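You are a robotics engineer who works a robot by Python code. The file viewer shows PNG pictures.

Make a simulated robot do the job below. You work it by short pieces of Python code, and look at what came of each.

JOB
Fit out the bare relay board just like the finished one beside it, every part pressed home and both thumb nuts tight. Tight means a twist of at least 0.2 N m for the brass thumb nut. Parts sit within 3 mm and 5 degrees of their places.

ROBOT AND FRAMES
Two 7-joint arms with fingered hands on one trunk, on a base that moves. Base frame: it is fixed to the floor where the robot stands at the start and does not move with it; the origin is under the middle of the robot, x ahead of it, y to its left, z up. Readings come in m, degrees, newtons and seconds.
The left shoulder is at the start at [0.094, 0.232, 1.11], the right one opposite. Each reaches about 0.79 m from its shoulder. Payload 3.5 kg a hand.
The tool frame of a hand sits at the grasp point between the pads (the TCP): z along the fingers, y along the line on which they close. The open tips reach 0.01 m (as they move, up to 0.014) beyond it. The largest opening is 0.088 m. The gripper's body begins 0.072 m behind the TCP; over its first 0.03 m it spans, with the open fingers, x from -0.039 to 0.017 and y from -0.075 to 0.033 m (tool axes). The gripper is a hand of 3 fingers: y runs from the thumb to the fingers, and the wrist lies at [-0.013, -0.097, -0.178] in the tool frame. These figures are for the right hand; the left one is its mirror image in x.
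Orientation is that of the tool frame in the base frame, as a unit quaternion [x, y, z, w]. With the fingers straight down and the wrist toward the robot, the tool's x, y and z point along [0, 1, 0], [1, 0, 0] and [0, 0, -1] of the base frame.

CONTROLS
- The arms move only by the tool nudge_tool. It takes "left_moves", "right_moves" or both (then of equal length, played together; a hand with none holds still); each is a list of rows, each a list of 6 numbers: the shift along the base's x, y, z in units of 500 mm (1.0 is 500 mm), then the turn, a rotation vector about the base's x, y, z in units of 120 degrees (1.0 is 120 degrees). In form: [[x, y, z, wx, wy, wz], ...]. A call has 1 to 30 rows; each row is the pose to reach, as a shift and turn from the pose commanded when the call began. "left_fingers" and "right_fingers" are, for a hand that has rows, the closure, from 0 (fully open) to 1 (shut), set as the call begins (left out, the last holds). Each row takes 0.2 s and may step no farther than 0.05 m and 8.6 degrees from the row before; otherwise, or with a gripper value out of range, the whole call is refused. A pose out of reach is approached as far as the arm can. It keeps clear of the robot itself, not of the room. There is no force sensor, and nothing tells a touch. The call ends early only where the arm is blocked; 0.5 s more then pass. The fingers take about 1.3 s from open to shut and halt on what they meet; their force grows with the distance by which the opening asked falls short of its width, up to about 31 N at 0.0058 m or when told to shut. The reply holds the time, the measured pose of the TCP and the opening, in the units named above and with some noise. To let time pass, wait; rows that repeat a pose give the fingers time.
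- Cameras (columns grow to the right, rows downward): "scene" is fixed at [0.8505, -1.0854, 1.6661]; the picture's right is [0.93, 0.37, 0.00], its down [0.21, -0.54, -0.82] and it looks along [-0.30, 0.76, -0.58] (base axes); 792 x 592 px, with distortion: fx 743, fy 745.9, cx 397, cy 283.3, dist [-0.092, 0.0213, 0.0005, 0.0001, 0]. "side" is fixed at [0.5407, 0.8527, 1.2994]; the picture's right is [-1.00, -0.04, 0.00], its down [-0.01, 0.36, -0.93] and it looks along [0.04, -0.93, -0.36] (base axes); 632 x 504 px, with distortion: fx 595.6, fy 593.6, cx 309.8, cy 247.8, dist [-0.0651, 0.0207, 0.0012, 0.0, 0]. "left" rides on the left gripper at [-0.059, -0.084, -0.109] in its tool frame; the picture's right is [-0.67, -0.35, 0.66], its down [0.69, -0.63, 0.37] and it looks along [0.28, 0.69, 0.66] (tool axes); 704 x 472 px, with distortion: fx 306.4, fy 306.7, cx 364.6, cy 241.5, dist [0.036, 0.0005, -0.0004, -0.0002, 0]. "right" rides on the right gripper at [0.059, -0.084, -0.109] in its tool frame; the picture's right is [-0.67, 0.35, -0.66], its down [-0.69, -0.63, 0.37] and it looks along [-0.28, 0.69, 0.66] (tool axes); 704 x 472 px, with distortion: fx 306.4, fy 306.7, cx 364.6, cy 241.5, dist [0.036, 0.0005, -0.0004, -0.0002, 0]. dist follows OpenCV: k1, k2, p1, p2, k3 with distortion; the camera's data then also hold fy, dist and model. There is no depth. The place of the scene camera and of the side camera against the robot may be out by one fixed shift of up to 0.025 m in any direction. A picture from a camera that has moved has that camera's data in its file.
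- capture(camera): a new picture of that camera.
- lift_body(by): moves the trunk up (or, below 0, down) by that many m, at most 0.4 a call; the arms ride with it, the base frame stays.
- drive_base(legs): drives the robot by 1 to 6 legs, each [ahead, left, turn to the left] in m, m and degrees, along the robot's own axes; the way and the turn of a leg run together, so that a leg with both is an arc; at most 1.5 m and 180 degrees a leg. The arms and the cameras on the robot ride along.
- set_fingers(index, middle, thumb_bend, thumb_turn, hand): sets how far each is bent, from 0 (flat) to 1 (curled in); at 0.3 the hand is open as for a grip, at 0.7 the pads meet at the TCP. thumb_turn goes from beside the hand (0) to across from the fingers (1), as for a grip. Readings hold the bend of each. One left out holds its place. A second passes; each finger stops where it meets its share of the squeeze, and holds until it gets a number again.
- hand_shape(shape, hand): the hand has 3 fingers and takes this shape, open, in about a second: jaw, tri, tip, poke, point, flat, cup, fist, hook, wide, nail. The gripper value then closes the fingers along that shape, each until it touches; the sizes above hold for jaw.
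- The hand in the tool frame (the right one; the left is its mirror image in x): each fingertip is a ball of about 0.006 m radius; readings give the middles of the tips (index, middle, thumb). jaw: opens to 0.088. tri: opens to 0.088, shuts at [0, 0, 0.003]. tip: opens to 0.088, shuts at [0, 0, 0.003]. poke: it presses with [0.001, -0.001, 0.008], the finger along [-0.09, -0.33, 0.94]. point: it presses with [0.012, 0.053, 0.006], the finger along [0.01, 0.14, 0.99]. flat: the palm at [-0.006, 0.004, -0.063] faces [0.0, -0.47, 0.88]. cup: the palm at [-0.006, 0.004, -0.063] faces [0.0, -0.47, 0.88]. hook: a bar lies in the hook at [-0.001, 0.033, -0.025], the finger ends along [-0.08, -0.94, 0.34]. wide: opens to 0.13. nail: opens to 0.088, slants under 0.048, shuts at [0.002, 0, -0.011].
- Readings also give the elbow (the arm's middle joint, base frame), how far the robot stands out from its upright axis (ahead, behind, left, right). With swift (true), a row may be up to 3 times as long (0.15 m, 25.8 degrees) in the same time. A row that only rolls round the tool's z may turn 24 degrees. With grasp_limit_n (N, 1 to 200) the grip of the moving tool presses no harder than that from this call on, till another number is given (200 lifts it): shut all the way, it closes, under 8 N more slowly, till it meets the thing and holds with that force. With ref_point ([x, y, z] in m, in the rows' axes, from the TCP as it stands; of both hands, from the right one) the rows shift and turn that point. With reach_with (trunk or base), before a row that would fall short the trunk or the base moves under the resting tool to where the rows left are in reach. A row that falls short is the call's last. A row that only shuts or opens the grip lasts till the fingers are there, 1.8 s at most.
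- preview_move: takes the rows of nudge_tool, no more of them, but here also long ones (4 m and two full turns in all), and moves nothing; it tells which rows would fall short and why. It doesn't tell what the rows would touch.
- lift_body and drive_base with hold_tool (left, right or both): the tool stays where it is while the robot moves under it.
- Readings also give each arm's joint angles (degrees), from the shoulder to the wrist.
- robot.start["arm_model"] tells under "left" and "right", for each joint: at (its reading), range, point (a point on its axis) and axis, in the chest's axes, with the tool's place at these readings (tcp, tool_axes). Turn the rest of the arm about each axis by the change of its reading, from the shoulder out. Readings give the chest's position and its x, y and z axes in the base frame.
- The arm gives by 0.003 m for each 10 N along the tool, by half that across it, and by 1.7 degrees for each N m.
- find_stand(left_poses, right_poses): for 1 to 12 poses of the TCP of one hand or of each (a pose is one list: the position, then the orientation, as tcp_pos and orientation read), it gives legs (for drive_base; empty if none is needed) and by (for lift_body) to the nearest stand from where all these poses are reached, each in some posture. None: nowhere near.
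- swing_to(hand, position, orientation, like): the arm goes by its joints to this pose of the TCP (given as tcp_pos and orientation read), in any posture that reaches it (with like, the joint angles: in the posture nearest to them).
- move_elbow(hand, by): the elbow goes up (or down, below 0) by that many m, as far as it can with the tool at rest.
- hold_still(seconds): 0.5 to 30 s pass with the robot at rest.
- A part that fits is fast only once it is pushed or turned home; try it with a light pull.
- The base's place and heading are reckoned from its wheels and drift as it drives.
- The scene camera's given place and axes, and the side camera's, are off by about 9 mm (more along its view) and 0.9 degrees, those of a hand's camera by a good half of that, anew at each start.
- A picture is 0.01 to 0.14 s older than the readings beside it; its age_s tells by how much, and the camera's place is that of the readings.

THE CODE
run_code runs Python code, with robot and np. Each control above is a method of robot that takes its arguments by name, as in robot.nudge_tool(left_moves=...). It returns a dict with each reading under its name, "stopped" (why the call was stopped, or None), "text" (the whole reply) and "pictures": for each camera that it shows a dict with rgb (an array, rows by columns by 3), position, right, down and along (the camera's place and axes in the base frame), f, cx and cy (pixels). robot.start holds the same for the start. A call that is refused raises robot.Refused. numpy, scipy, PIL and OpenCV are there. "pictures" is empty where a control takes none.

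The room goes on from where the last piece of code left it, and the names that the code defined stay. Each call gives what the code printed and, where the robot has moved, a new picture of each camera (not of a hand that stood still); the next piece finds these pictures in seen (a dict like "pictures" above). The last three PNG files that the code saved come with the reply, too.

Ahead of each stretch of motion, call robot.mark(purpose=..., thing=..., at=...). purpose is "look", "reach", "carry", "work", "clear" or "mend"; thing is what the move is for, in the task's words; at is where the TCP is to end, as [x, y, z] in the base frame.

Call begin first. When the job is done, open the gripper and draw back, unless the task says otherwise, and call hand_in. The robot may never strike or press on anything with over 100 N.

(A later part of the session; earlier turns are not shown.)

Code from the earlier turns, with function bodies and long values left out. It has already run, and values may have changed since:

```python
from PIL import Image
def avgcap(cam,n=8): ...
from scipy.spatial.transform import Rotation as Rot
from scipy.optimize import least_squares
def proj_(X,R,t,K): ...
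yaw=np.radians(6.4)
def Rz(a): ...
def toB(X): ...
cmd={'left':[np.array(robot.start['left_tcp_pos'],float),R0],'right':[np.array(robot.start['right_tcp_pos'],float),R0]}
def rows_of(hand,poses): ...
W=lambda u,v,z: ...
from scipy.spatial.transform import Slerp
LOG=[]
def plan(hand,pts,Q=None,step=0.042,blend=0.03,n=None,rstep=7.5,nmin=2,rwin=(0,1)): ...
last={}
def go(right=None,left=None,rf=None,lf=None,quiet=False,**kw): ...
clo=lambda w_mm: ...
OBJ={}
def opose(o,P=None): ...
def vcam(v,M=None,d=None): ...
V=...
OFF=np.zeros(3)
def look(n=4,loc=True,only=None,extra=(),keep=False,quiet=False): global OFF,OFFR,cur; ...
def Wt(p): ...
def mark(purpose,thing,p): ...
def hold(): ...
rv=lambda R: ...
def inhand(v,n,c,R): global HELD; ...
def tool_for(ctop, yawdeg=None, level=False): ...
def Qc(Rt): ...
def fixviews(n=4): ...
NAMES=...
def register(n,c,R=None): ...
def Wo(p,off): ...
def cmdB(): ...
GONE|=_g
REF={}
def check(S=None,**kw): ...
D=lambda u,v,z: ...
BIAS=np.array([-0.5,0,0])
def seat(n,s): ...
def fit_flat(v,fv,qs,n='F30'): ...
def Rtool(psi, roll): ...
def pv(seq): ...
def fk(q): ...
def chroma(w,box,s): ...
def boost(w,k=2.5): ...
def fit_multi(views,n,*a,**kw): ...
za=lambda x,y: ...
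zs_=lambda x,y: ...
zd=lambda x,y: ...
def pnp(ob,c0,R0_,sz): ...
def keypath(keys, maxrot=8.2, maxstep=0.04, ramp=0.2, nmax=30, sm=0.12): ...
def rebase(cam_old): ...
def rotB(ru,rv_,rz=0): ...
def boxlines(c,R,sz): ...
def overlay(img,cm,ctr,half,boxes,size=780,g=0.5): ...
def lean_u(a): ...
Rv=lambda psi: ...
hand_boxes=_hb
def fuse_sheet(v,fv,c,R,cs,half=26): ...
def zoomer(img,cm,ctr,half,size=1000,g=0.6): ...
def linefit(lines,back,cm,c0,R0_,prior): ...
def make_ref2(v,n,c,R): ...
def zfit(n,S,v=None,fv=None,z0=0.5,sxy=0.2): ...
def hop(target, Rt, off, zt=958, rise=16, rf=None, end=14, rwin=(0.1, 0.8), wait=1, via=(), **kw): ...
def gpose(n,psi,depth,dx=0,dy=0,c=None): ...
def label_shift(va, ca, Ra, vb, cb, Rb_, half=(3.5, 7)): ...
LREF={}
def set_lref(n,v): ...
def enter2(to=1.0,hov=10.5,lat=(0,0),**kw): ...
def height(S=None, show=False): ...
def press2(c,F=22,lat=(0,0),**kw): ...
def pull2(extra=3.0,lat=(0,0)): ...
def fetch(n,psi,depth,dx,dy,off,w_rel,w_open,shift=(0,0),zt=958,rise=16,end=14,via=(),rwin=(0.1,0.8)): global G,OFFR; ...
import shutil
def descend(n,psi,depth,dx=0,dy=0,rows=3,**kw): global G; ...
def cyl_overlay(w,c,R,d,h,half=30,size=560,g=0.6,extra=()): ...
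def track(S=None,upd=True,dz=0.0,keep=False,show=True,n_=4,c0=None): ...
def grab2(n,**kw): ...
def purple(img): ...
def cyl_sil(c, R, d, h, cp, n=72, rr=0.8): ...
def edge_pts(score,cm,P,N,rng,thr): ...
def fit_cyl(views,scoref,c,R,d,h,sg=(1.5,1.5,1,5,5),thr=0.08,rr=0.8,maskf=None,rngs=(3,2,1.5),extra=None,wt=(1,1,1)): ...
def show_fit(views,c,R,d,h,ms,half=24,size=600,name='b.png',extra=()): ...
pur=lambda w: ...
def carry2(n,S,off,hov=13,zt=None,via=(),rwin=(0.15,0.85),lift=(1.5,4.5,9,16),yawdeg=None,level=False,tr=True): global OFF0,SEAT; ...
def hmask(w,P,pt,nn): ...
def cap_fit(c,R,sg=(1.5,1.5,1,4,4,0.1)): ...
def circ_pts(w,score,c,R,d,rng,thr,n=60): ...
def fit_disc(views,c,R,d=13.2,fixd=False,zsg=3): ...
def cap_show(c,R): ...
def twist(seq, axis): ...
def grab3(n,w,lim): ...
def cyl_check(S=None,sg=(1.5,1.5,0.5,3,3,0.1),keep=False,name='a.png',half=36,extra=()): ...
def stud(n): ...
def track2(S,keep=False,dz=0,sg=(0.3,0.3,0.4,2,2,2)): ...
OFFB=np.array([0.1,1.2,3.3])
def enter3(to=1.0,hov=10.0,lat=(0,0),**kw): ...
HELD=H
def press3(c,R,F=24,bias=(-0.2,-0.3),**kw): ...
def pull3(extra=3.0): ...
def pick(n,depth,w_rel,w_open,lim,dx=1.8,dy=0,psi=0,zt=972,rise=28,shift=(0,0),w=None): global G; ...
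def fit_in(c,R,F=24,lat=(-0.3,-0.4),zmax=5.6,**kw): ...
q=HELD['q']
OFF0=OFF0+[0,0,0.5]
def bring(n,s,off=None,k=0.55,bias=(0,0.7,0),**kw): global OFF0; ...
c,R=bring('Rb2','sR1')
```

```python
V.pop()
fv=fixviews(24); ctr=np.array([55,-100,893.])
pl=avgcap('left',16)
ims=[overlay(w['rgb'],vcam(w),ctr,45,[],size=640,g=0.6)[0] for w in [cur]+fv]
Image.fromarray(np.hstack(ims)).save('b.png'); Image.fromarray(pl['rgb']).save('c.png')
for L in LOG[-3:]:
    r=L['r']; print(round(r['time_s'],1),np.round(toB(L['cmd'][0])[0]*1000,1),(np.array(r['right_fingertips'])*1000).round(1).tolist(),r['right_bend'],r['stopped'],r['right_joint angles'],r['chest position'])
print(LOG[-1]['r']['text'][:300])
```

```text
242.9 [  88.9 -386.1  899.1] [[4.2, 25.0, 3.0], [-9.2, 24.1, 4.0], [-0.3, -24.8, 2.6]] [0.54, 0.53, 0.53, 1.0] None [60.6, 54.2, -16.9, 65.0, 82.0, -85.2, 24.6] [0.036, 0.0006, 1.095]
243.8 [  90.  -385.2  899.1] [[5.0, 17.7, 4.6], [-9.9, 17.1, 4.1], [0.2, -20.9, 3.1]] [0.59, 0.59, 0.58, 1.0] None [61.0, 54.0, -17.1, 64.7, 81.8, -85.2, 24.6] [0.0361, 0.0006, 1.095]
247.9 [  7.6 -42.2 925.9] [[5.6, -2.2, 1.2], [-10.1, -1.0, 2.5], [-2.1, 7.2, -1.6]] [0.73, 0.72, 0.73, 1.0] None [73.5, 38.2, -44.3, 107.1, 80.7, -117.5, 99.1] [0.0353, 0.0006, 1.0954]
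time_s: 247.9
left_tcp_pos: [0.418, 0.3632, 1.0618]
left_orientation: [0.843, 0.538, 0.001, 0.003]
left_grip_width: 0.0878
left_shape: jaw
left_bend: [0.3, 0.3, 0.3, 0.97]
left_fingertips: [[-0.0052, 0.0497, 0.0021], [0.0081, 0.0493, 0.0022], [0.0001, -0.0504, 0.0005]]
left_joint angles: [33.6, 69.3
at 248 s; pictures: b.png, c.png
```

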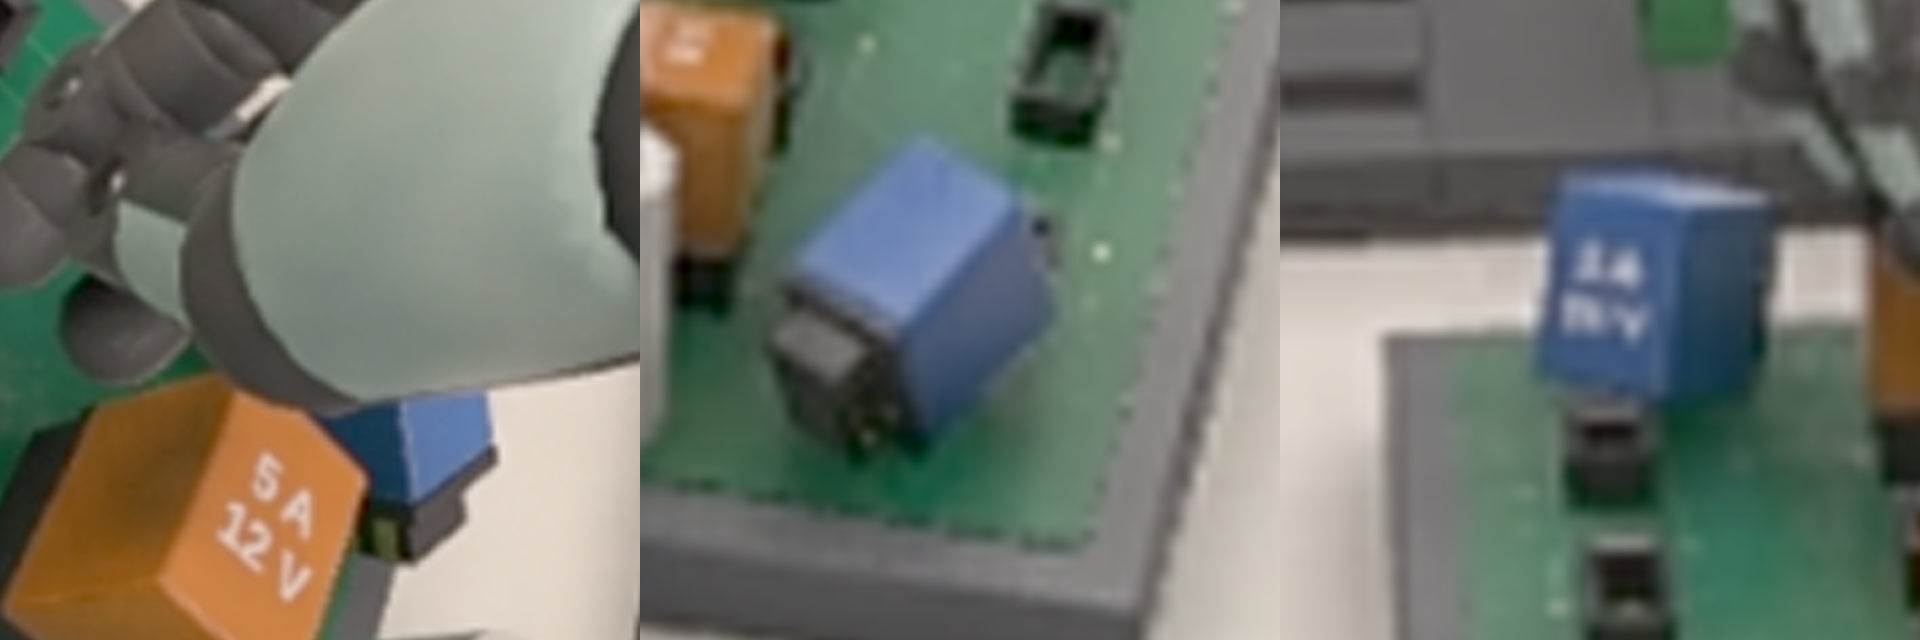

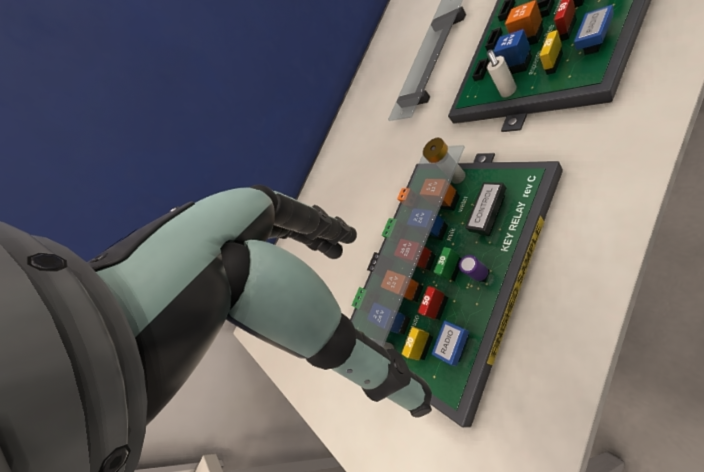

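```python
def backer(w,ctr,half,size):
    cm=vcam(w); q=proj_(np.array(ctr,float),*cm)[0]; hp=int(half*cm[2][0]/((ctr-cm[1])@cm[0][2])); x0,y0=int(q[0]-hp),int(q[1]-hp); s=size/(2*hp)
    return lambda p:(np.array(p,float)-(s-1)/2)/s+[x0,y0]
a,b,hb_=13.6,10.2,24.5
obs=[(fv[0],[((a,-b,-hb_),(150,270)),((a,-b,0),(285,137)),((a,b,0),(383,203)),((a,b,-hb_),(258,333)),((-a,b,0),(418,315)),((-a,b,-hb_),(283,440))]),
     (fv[1],[((a,b,0),(282,180)),((a,-b,0),(403,200)),((-a,-b,0),(385,400)),((-a,b,0),(258,370)),((a,-b,-hb_),(485,197))]),
     (cur,[((a,-b,-hb_),(410,503)),((a,b,-hb_),(495,447))])]
zl=np.array([.4,.87,.3]); zl/=np.linalg.norm(zl); vl=np.array([.91,-.42,0]); vl-=zl*(vl@zl); vl/=np.linalg.norm(vl); R00=np.c_[np.cross(vl,zl),vl,zl]
def f(x):
    R=Rot.from_rotvec(x[3:6]).as_matrix()@R00; r=[]
    for w,o in obs:
        bk=backer(w,ctr,45,640)
        for L,p in o: L=np.array(L,float); L[2]*=x[6]; r+=list(proj_(x[:3]+R@L,*vcam(w))[0]-bk(p))
    return np.array(r)
s=least_squares(f,np.r_[58,-85,900,0,0,0,1]); cD=s.x[:3]; RD=Rot.from_rotvec(s.x[3:6]).as_matrix()@R00; print(np.round(s.fun,1),np.round(cD,1),s.x[6]*hb_,'\n',np.round(RD,2))
REF.pop('Rb2',None); sz=opose(OBJ['Rb2'])[2]
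c,R,cnt,e=fit_multi([cur]+fv,'Rb2',cD,RD,sg=(1,1,1,3,3,3),rngs=(2,1.5,1.2)); print(np.round(c,1),cnt,e,'\n',np.round(R,2),np.degrees(Rot.from_matrix(R@RD.T).magnitude()))
print('corners z',sorted(np.round([(c+R@(np.array([i,j,k])*sz))[2] for i in(-.5,.5) for j in(-.5,.5) for k in(0,-1)],1)))
Image.fromarray(np.hstack([overlay(w['rgb'],vcam(w),ctr,45,[(c,R,sz,(255,255,0)),(c-R[:,2]*sz[2],R,(18,13,8),(255,0,0))],size=640,g=0.6)[1] for w in [cur]+fv])).save('b.png')
cD,RD=c,R; print({k:np.round(opose(OBJ[k])[2],1) for k in('sR1','sT0','sT1')})
```

```text
[ 0.1 -0.9 -0.4 -0.2  0.3  0.1 -0.1 -0.2 -0.   0.5  0.6  0.5 -0.2 -0.1  0.3  0.1 -0.4 -0.3 -0.4  0.1  0.9  0.3  0.6  0.4 -0.6 -0.2] [ 55.1 -91.3 904.3] 26.420860843284906 
 [[-0.16  0.84  0.52]
 [-0.3  -0.55  0.78]
 [ 0.94 -0.03  0.33]]
[ 55.  -91.  904.1] {'scene': 57, 'side': 57} 0.14 
 [[-0.17  0.83  0.53]
 [-0.27 -0.56  0.78]
 [ 0.95 -0.01  0.32]] 1.7873258235302651
corners z [np.float64(882.4), np.float64(882.6), np.float64(890.9), np.float64(891.1), np.float64(908.5), np.float64(908.7), np.float64(917.0), np.float64(917.2)]
{'sR1': array([25.5, 19.5,  8.9]), 'sT0': array([12.4, 17.1,  8.9]), 'sT1': array([12.4, 25.7,  8.9])}
at 248 s; pictures: b.png
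```

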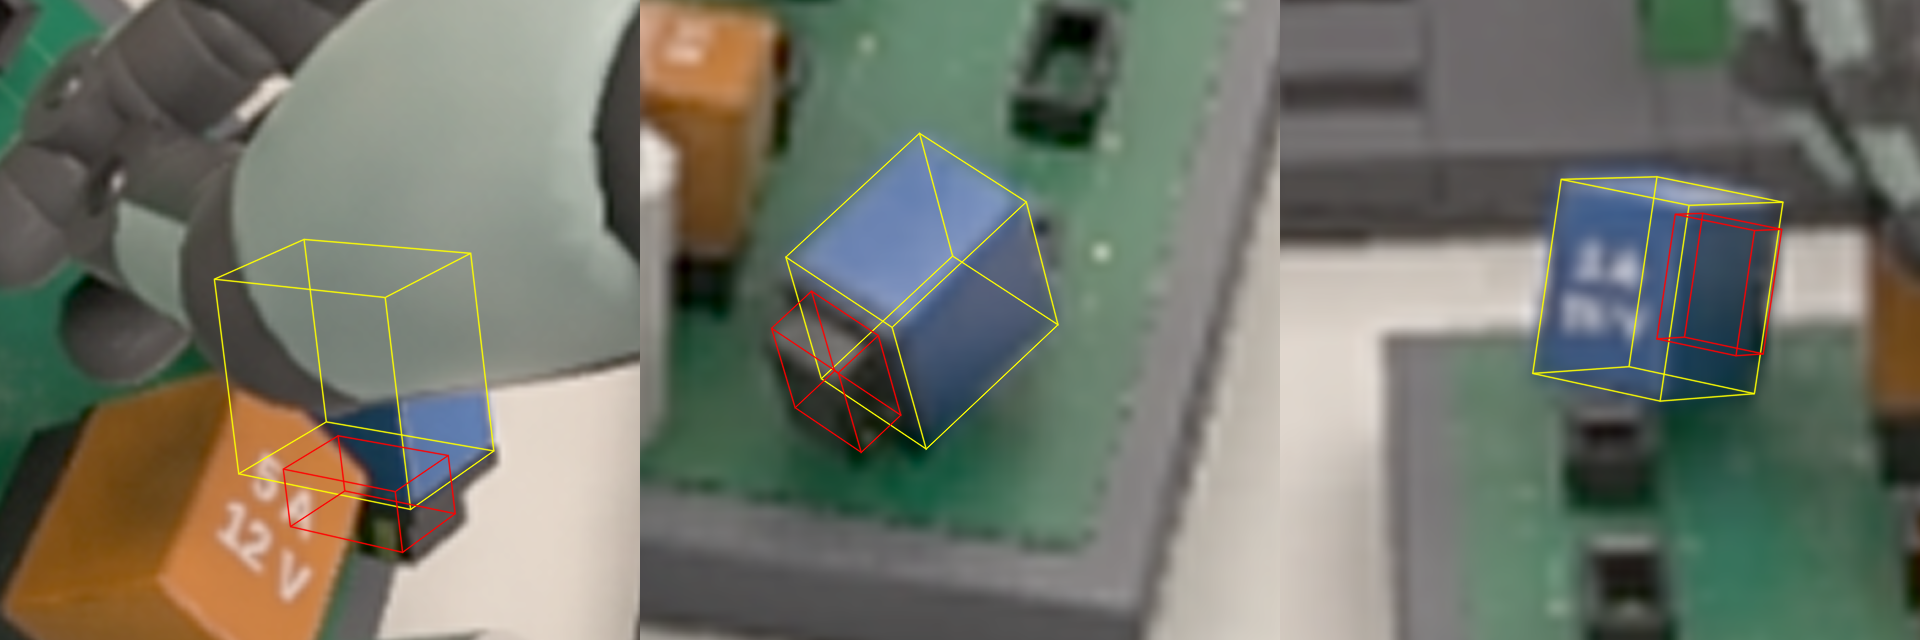

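```python
def tool_on(c,R,ang,L=(2.5,0,-10.5),dx=2.0):
    # pinch along the relay's own v; approach `ang` degrees from its top toward its +u side
    a=np.radians(ang); zt=-(np.cos(a)*R[:,2]+np.sin(a)*R[:,0]); yt=R[:,1]; Rt=np.c_[np.cross(yt,zt),yt,zt]
    return c+R@np.array(L,float)+Rt@[dx,0,-3.0],Rt
tG,RtG=tool_on(cD,RD,43); print(np.round(tG,1),np.round(RtG,2),'camera',np.round(tG+RtG@[59,-84,-109]))
cS=np.array([60,-108,880.5+38.3]); RS=Rz(np.radians(-85)); tS,RtS=tool_on(cS,RS,43); print(np.round(tS,1),'camera',np.round(tS+RtS@[59,-84,-109]))
tV,RtV=tool_on(cS,RS,0,L=(0,0,-9.5))
OFFR=np.array([0,-0.1,0])
print(pv([(np.array([30,-60,950.]),Rv(-15)),(tG-RtG[:,2]*25,RtG),(tG,RtG),(tG+[0,0,28],RtG),(tS+[0,0,25],RtS),(tS,RtS),(tV,RtV)]))
tips=lambda t,Rt,w:[t+Rt@np.array(p) for p in((5,w/2+6,3),(-9,w/2+6,3),(0,-w/2-6,2))]
def handpts(t,Rt,w):
    tp=np.array([(5,w/2+6,3),(-9,w/2+6,3),(0,-w/2-6,2)],float); out=[]
    for k in(0,1):
        s=(1,-1)[k]; ch=[(tp[k],6),(tp[k]+[s,12,-8],7),(tp[k]+[2*s,22,-26],8),(np.array([(10,-14)[k],24,-58.]),9)]
        for (a,ra),(b,rb) in zip(ch[:-1],ch[1:]): out+=[(a+(b-a)*f,ra+(rb-ra)*f) for f in np.linspace(0,1,4)]
    ch=[(tp[2],6),(tp[2]+[0,-6,-16],8),(tp[2]+[0,-15,-42],11),(np.array([0,-30,-80.]),16)]
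    for (a,ra),(b,rb) in zip(ch[:-1],ch[1:]): out+=[(a+(b-a)*f,ra+(rb-ra)*f) for f in np.linspace(0,1,4)]
    out+=[(np.array([59,-84,-109.]),24),(np.array([-10,-20,-90.]),32)]
    return np.array([t+Rt@p for p,_ in out]),np.array([r for _,r in out])
def clearance(t,Rt,w,skip=()):
    P,r=handpts(t,Rt,w); res=[]
    for k,o in OBJ.items():
        if k in GONE or k in skip or k.endswith('l'): continue
        c_,R_,s_=opose(o); s_=s_.copy()
        if k.endswith('@'): s_[2]=c_[2]-880
        L=(P-c_)@R_; dz=np.maximum(np.maximum(L[:,2],-s_[2]-L[:,2]),0)
        dxy=np.maximum(np.hypot(L[:,0],L[:,1])-s_[0]/2,0) if o['kind']=='cyl' else np.hypot(np.maximum(np.abs(L[:,0])-s_[0]/2,0),np.maximum(np.abs(L[:,1])-s_[1]/2,0))
        res.append((round(float((np.hypot(dxy,dz)-r).min()),1),k))
    return sorted(res)[:3]
for nm,(t,Rt) in dict(pick=(tG,RtG),stand=(tS,RtS),vertical=(tV,RtV)).items(): print(nm,clearance(t,Rt,30))
S=seat('Rb2','sR1'); print('place',clearance(*tool_on(S,Rz(0),0,L=(0,0,-9.5)),24))
```

```text
[ 50.8 -97.3 904.8] [[ 0.49  0.83 -0.28]
 [ 0.73 -0.56 -0.39]
 [-0.48 -0.01 -0.88]] camera [ 40.  35. 973.]
[  60.3 -111.1  911.9] camera [ -21. -149. 1032.]
every row is in reach
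pick [(4.6, 'Ro1@'), (12.8, 'pcb'), (13.0, 'sR0')]
stand [(11.7, 'SP1@'), (15.9, 'studm'), (17.3, 'pcb')]
vertical [(8.1, 'studm'), (10.6, 'SP1@'), (14.5, 'Ro1@')]
place [(-1.0, 'Ro1@'), (15.8, 'sR1'), (17.1, 'sR2')]
at 248 s; pictures: scene, side
```

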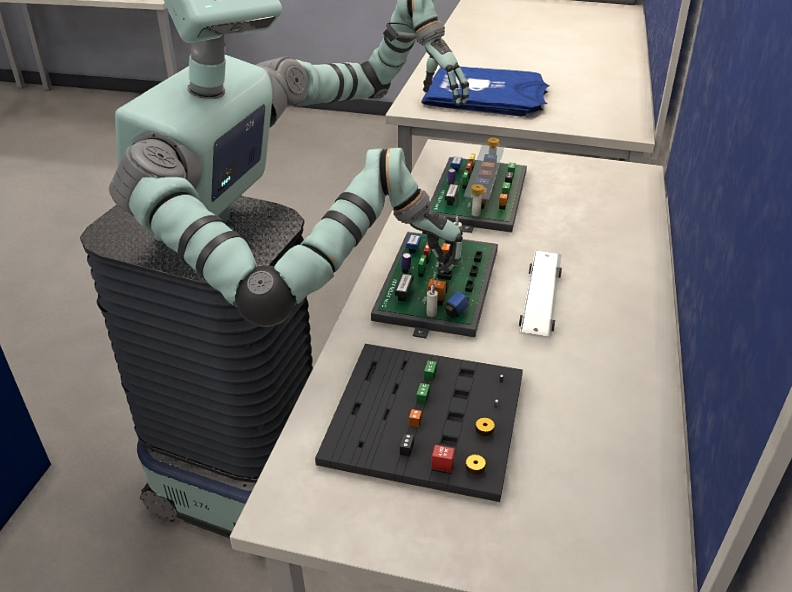

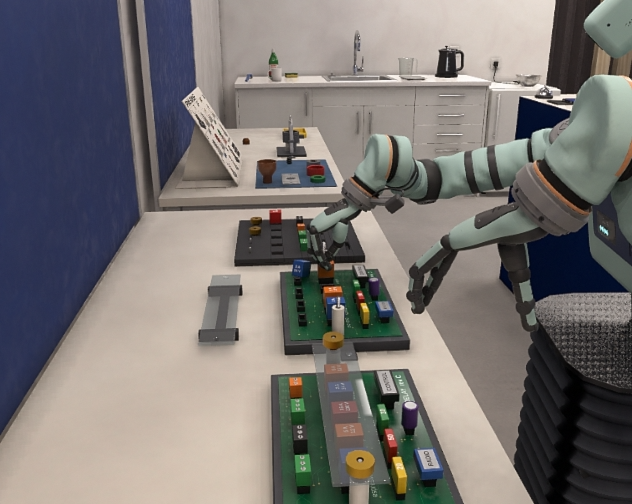

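```python
mark('mend',NAMES['Rb2'],tG)
off=np.array([0.2,1.4,3.0]); p=cmdB()
keys=[(W(*(p+[3,0,18])),cmd['right'][1]),(Wo([45,-62,952],off),Qc(Rot.from_rotvec(0.6*Rot.from_matrix(RtG@Rv(0).T).as_rotvec()).as_matrix()@Rv(0))),(Wo(tG-RtG[:,2]*26,off),Qc(RtG))]
ps=keypath(keys,maxrot=8,ramp=0.25)
print(len(ps),min(clearance(toB(p_)[0]*1000+off,Rz(yaw).T@Q_.as_matrix(),31)[0] for p_,Q_ in ps[2:]))
go(right=ps,rf=clo(31))
v=look(n=8,extra=[(cD,RD,sz+[3,3,14])],keep=True); fv=fixviews(8)
c,R,cnt,e=fit_multi([v]+fv,'Rb2',cD,RD,hb=hand_boxes(v),sg=(1,1,1,2,2,2),rngs=(3,2,1.5,1.2)); print(np.round(c-cD,1),np.round(np.degrees(Rot.from_matrix(R@RD.T).as_rotvec()),1),cnt,e,last['right_fingertips'],last['right_joint angles'])
Image.fromarray(np.hstack([overlay(w['rgb'],vcam(w),ctr,42,[(c,R,sz,(255,255,0))],size=640,g=0.6)[1] for w in [cur]+fv])).save('b.png')
```

```text
8 (14.4, 'Ro1@')
t=250.1 stop None cmdB [ 57.7 -88.5 924.6] err [-1.8  1.9  2.3] rot [-0.04  0.02 -0.14] w 0.0302
look (429, 0.18) tool [ 57.8 -87.3 927.6] vis-nom [ 0.1 -1.  -0.4] off [0.1 1.2 3. ] [-0.25  0.07 -0.15] tcp-reading [-1.9  0.7 -0.7]
[ 0.2 -0.3 -0.5] [-0.6  0.7  0.1] {'right': 160, 'scene': 59, 'side': 45} 0.13 [[0.0053, 0.0212, 0.0042], [-0.0093, 0.022, 0.0034], [-0.0001, -0.0227, 0.0021]] [97.9, 25.4, -72.2, 66.5, 105.4, -145.0, 128.7]
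at 250 s; pictures: scene, right, side, b.png
```

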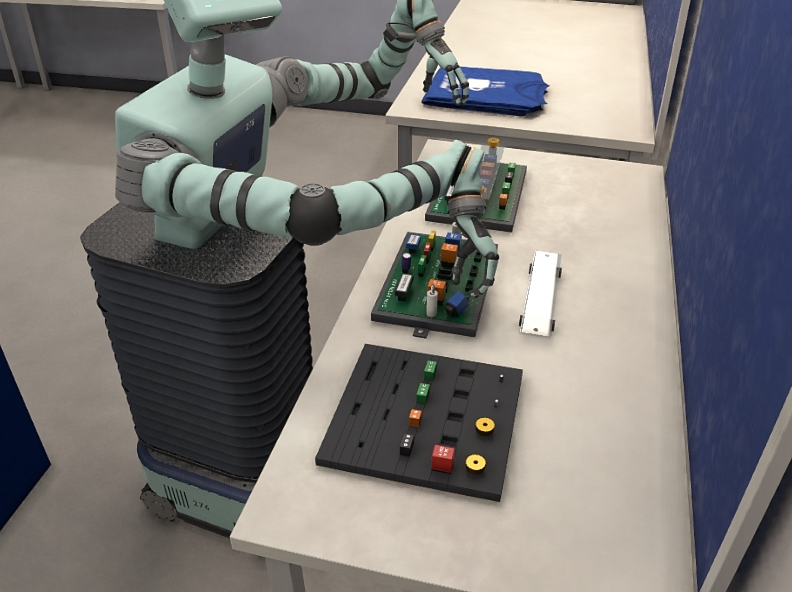

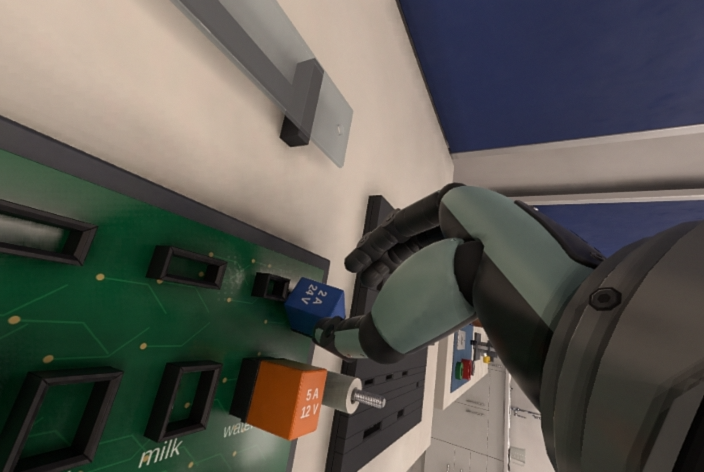

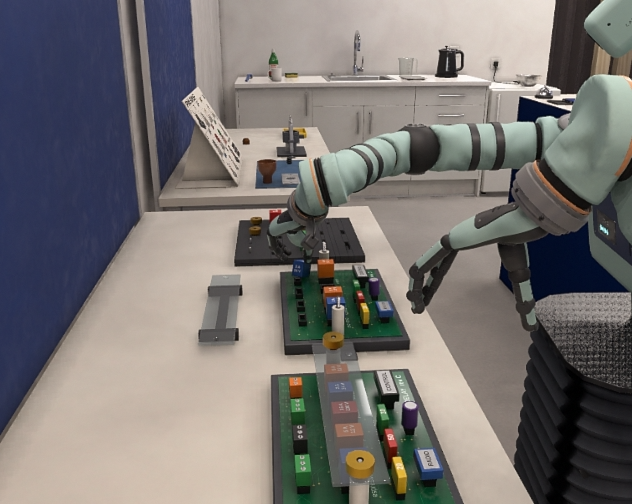

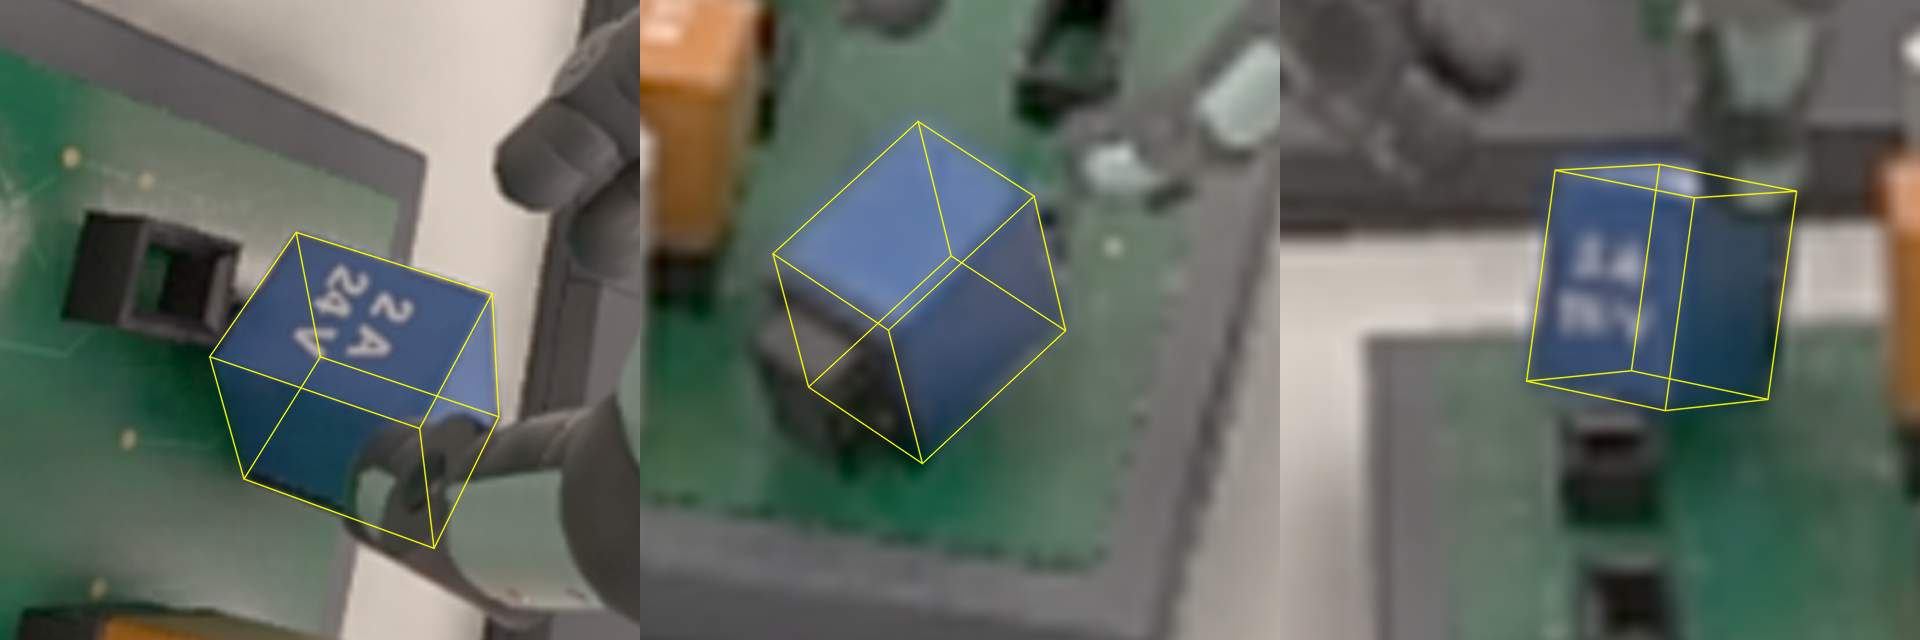

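```python
cD,RD=c,R; tG,RtG=tool_on(cD,RD,43,L=(2,0,-12)); mark('reach',NAMES['Rb2'],tG); print(clearance(tG,RtG,31))
go(right=plan('right',[Wt(tG)],Qc(RtG),n=4),quiet=True)
v=look(extra=[(cD,RD,sz+[3,3,14])]); print('miss',np.round(v['t']-tG,1)); LREF['Rb2']=(v,cD.copy(),RD.copy()); make_ref2(v,'Rb2',cD,RD)
go(right=hold(),rf=clo(15),grasp_limit_n=20)
v=look(extra=[(cD,RD,sz+[3,3,14])],quiet=True); inhand(v,'Rb2',cD,RD)
c,R=check(None,sg=(1,1,1,3,3,3),rngs=(2.5,1.5,1.2)); print(last['right_fingertips'],last['right_bend'],np.round(HELD['c'],1),np.round(np.degrees(Rot.from_matrix(R@RD.T).as_rotvec()),1))
```

```text
[(3.4, 'Ro1@'), (11.3, 'pcb'), (11.4, 'sR0')]
look (475, 0.23) tool [ 50.5 -98.8 902.5] vis-nom [-0.7  0.5 -0.7] off [0.3 1.  2.1] [-0.04  0.18 -0.43] tcp-reading [-1.3 -0.4 -0.9]
miss [ 0.2 -0.2 -0.9]
t=252.5 stop None cmdB [ 50.1 -99.9 900.5] err [-0.9  0.8  1.4] rot [ 0.14  0.02 -0.19] w 0.0161
  tool [ 50.6 -98.7 902.9] off [0.4 1.2 2.5] [-0.   0.2 -0.4] | slip [-0.4  0.8  0.6] rot [ -76.4  -38.6 -100.7] {'right': 66, 'scene': 48, 'side': 38} 0.11 
[[0.0061, 0.013, 0.0042], [-0.01, 0.0152, 0.0024], [-0.0003, -0.0142, 0.0019]] [0.63, 0.63, 0.61, 1.0] [ 7.4 -1.1 -5.5] [1.2 2.1 1.9]
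at 252 s; pictures: scene, right, side, a.png
```

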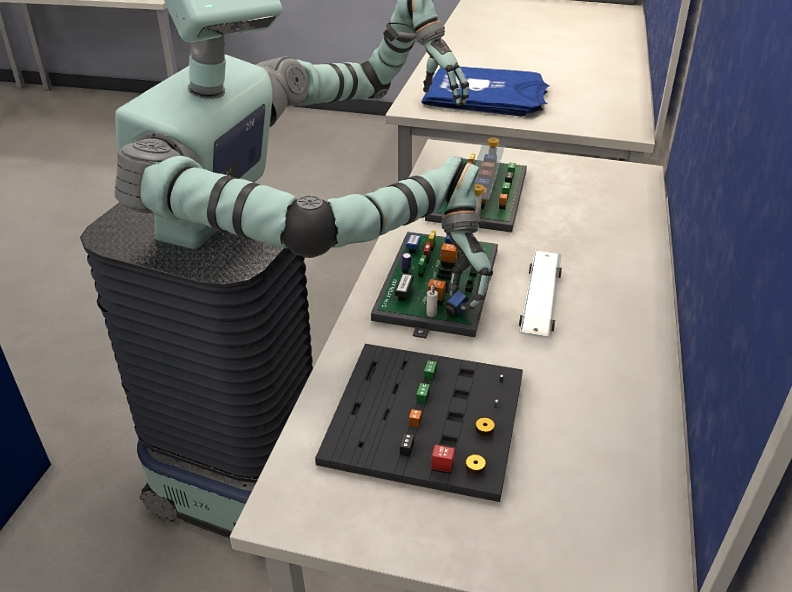

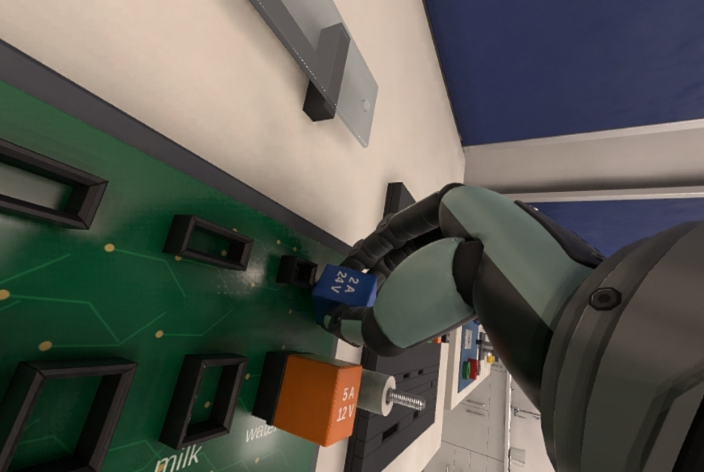

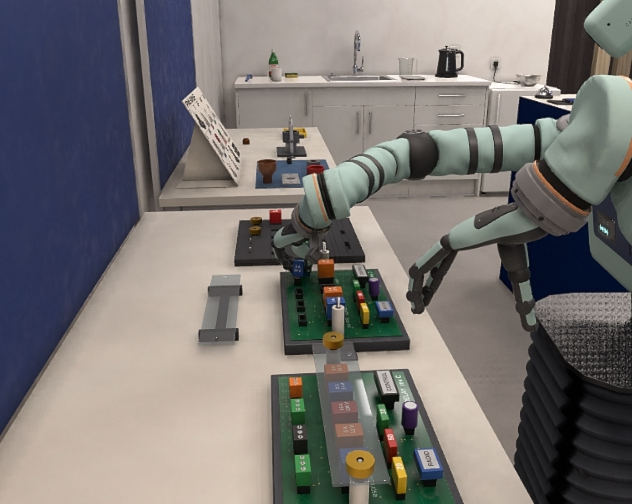

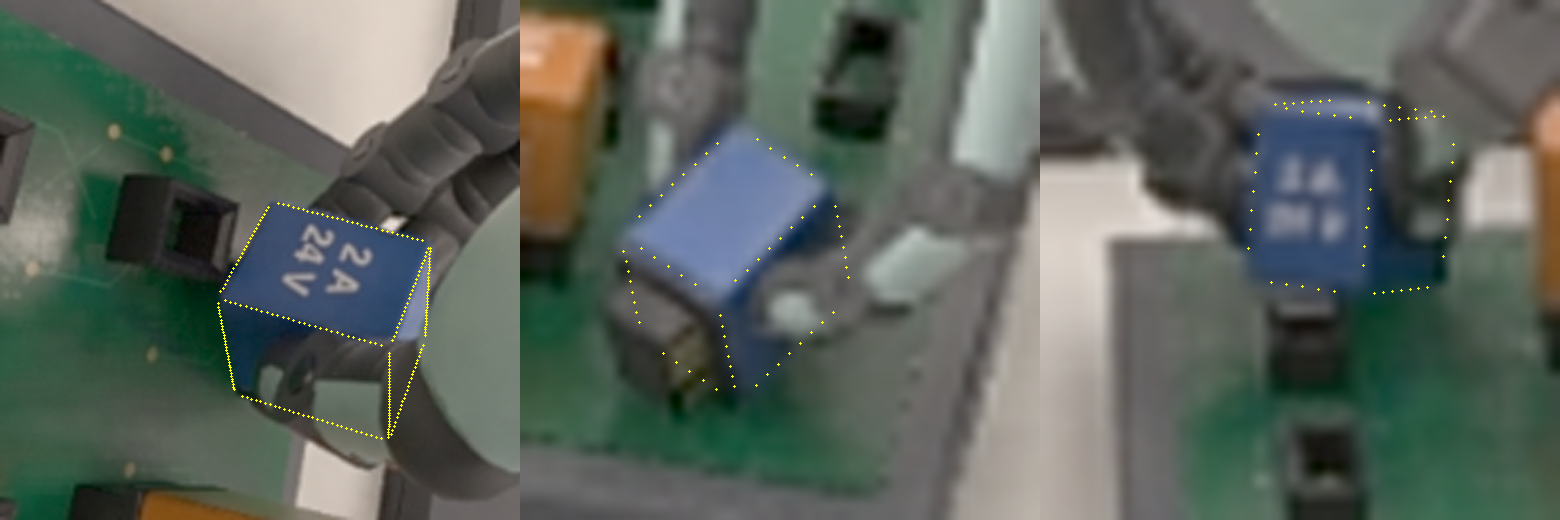

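```python
cS=np.array([60,-108,880.5+38.3]); t1,R1=tool_for(cS+[0,0,6],-85,True); mark('mend',NAMES['Rb2'],tool_for(cS,-85,True)[0])
off=np.array([0.3,1.3,3.0]); p=cmdB(); Rc=cur['Rt']; sl=Slerp([0,1],Rot.from_matrix([Rc,R1]))
keys=[(W(*(p+[2,-1,14])),cmd['right'][1]),(Wo([57,-103,930],off),Qc(sl(0.3).as_matrix())),(Wo(t1+[0,0,12],off),Qc(sl(0.85).as_matrix())),(Wo(t1,off),Qc(R1))]
ps=keypath(keys,maxrot=7.5,ramp=0.2)
for p_,Q_ in ps:
    t_=toB(p_)[0]*1000+off; R_=Rz(yaw).T@Q_.as_matrix(); c_=t_+R_@HELD['c']; Rr=R_@HELD['R']
    K=np.array([c_+Rr@np.array([i*a_,j*b_,k]) for i in(-1,1) for j in(-1,1) for a_,b_,k in((13.7,10.3,0),(13.7,10.3,-30),(10,7,-38.5))])
    print(np.round(t_),clearance(t_,R_,18)[0],'lowest',round(K[:,2].min(),1),'min u',round(K[:,0].min(),1))
print(robot.preview_move(right_moves=rows_of('right',ps))['text'][:40])
```

```text
[ 51. -99. 907.] (9.8, 'Ro1@') lowest 885.7 min u 28.3
[  52. -100.  915.] (12.2, 'Ro1@') lowest 893.7 min u 29.8
[  54. -101.  921.] (14.4, 'Ro1@') lowest 897.9 min u 32.2
[  55. -102.  925.] (16.6, 'Ro1@') lowest 899.5 min u 34.8
[  56. -103.  928.] (19.0, 'Ro1@') lowest 900.9 min u 37.1
[  57. -104.  930.] (20.5, 'Ro1@') lowest 900.3 min u 39.0
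[  58. -105.  929.] (21.3, 'Ro1@') lowest 898.7 min u 40.7
[  59. -106.  929.] (22.2, 'Ro1@') lowest 897.4 min u 42.5
[  59. -107.  929.] (21.5, 'studm') lowest 896.6 min u 44.4
[  60. -108.  928.] (20.4, 'studm') lowest 896.2 min u 46.4
[  61. -109.  927.] (19.9, 'studm') lowest 895.8 min u 48.1
[  61. -110.  923.] (18.8, 'studm') lowest 892.2 min u 48.4
[  61. -110.  918.] (18.0, 'SP1@') lowest 887.9 min u 48.5
[  61. -110.  916.] (17.4, 'SP1@') lowest 886.3 min u 48.4
every row is in reach
right fingertips a
at 252 s; pictures: scene, side
```

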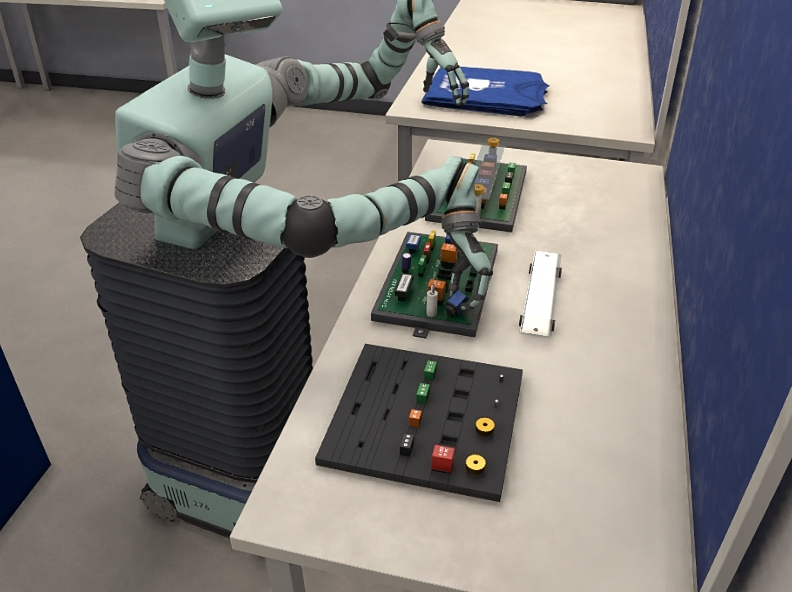

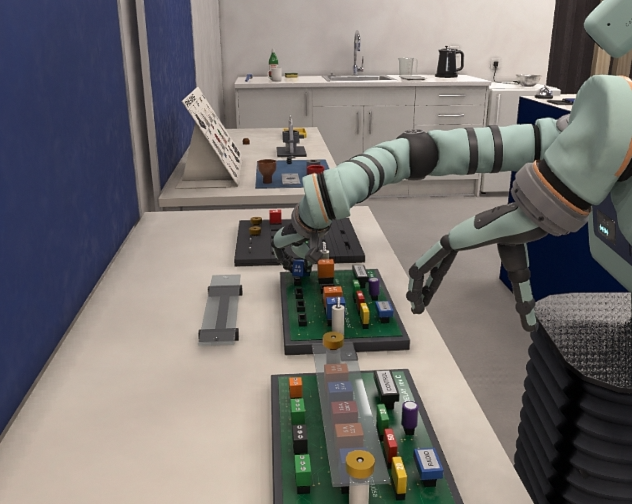

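```python
go(right=ps)
c,R=check(None,sg=(1.5,1.5,1.5,4,4,4),rngs=(3,2,1.5,1.2)); OFF0=OFF.copy()
print(np.round(c-cS,1),'tilt',np.round(R[:2,2]*57.3,1),'yaw',np.degrees(np.arctan2(R[1,0],R[0,0])),last['right_fingertips'],last['right_elbow'])
fv=fixviews(12); Image.fromarray(np.hstack([overlay(w['rgb'],vcam(w),c-[0,0,22],34,[(c,R,sz,(255,255,0)),(c-R[:,2]*30,R,(20,14,8.3),(255,0,0))],size=640,g=0.6)[1] for w in [cur]+fv])).save('b.png')
```

```text
t=255.8 stop None cmdB [  60.6 -110.8  912.7] err [-0.5  2.1  2.6] rot [ 0.2  -0.13 -0.09] w 0.0166
  tool [  60.5 -109.6  915.5] off [-0.2  1.3  2.7] [ 0.  -0.2 -0.1] | slip [-0.3  0.9 -1.3] rot [  1.3   0.7 -87.4] {'right': 70, 'side': 50} 0.19 
[-0.8  0.9  4.4] tilt [-0.3 -1.3] yaw -87.35353575481648 [[0.0051, 0.0129, 0.0033], [-0.0093, 0.0139, 0.0028], [-0.0003, -0.0155, 0.0026]] [0.3029, -0.4075, 0.9555]
at 256 s; pictures: scene, right, side, a.png, b.png
```

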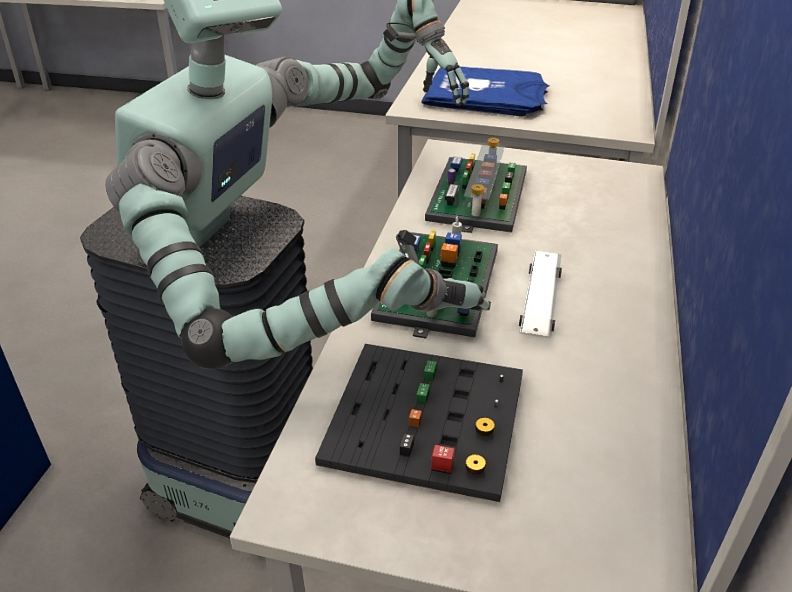

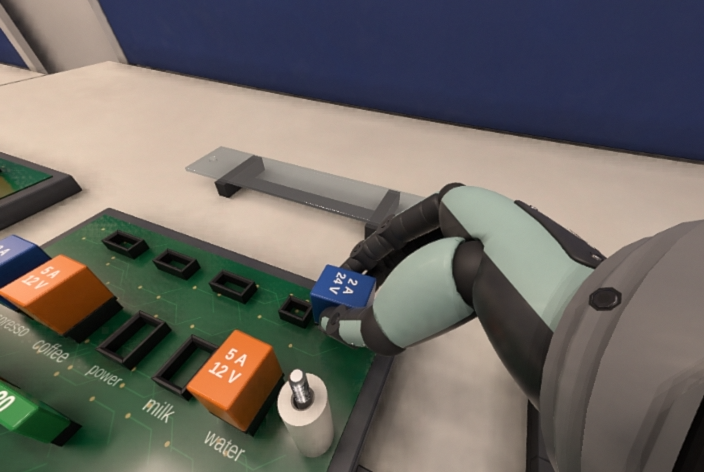

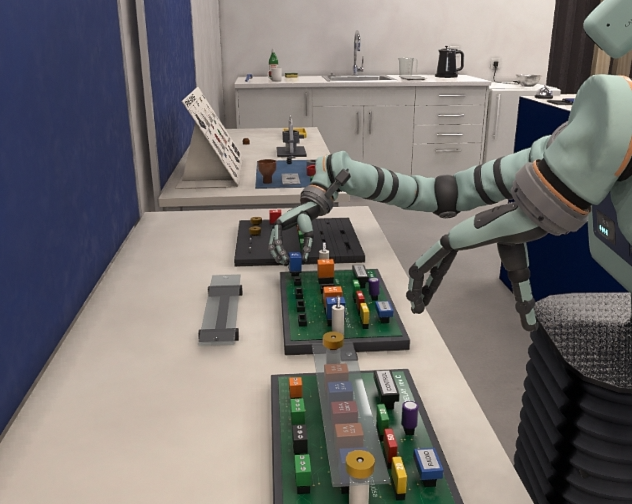

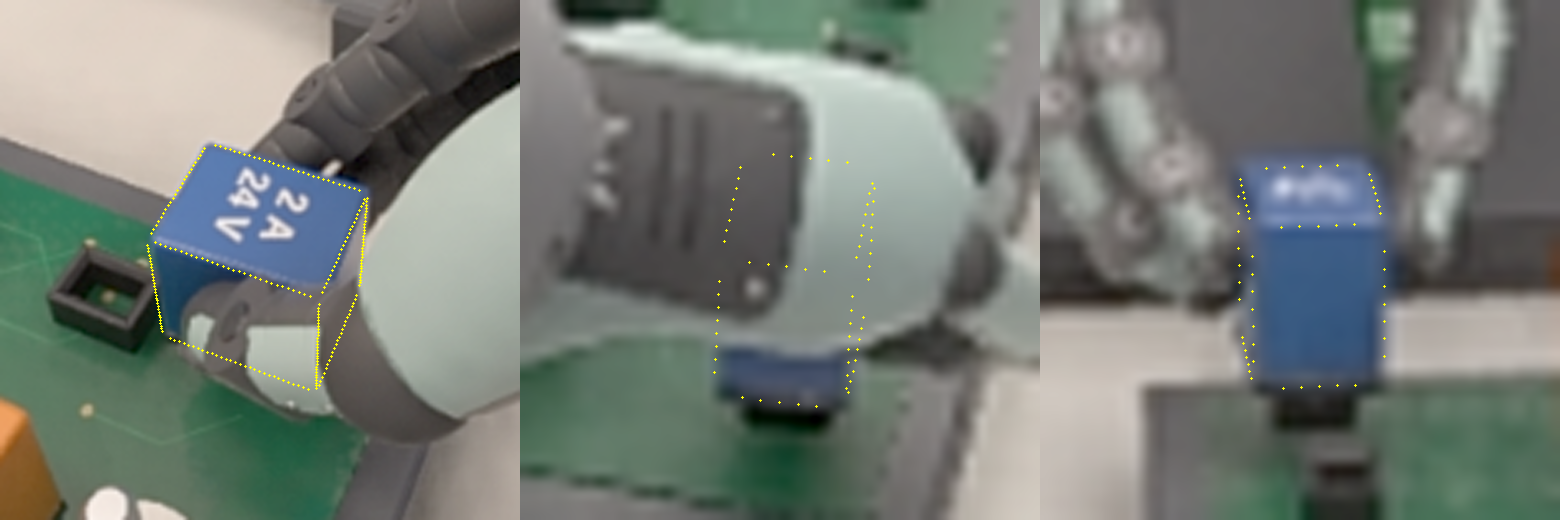

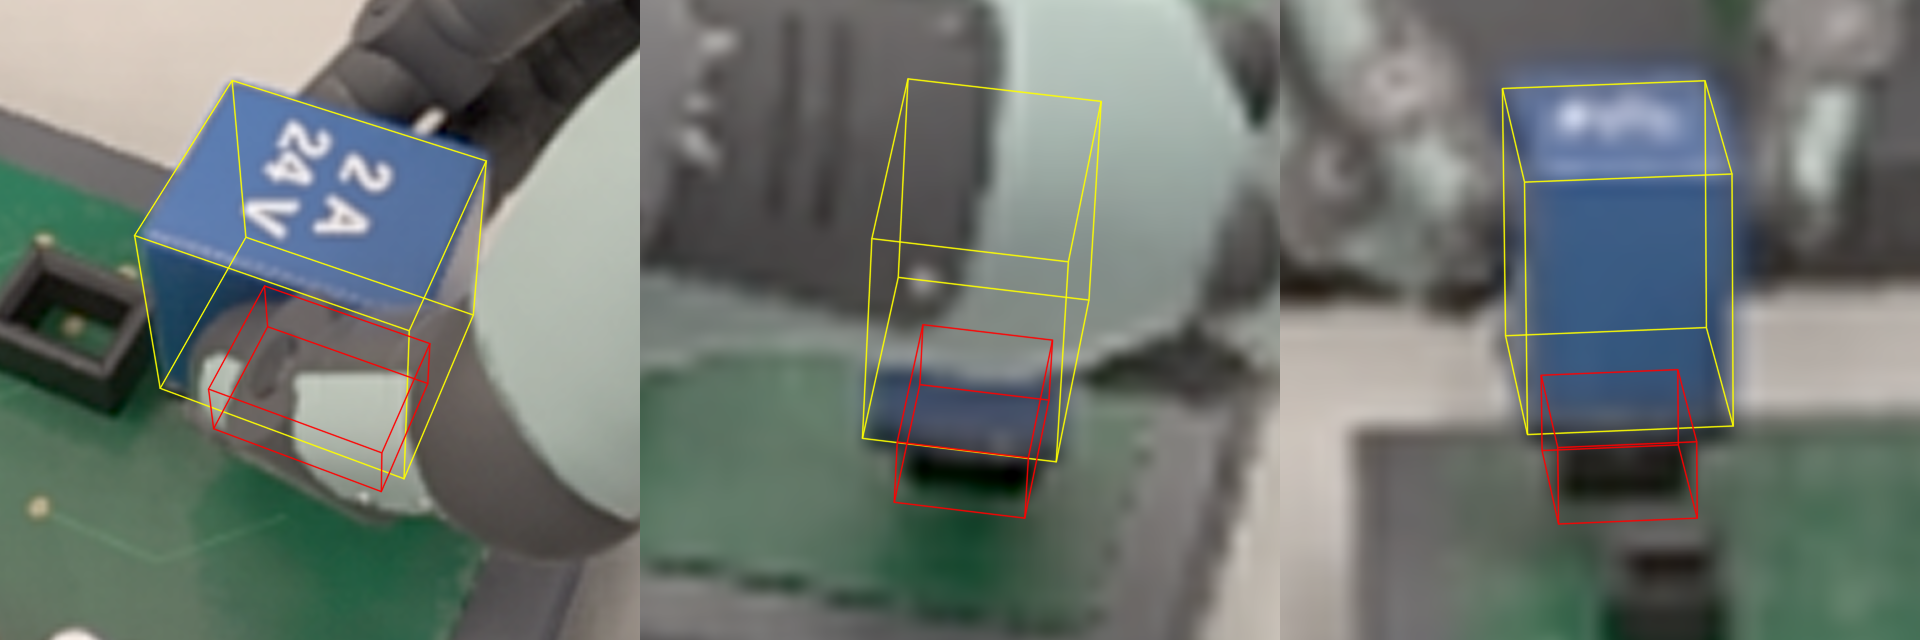

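```python
p,Q=cmd['right']; go(right=[(p+D(0,0,-z),Q) for z in(2.5,5.5,7.6)],quiet=True)
c,R=check(None,sg=(1,1,1,3,3,3),rngs=(2.5,1.5,1.2),show=False)
print(np.round(c-cS,1),'tilt',np.round(R[:2,2]*57.3,1),'yaw',np.degrees(np.arctan2(R[1,0],R[0,0])),'dOFF',np.round(OFF-OFF0,1),np.round(HELD['c'],1))
fv=fixviews(12); Image.fromarray(np.hstack([overlay(w['rgb'],vcam(w),c-[0,0,22],34,[(c,R,sz,(255,255,0)),(np.r_[c[:2],880.5],Rz(np.radians(-87)),(20,13,0),(255,0,0))],size=640,g=0.6)[1] for w in [cur]+fv])).save('b.png')
```

```text
tool [  61.2 -109.1  909.7] off [0.5 1.7 4.6] [ 0.1 -0.2 -0.2] | slip [0.  0.4 0.9] rot [ -1.    0.1 -87.5] {'right': 72, 'side': 51} 0.18 
[-0.   1.7 -0.5] tilt [0.7 0.6] yaw -87.45687105905562 dOFF [0.7 0.5 1.9] [ 8.  -1.2 -4.3]
at 257 s; pictures: scene, right, side, b.png
```

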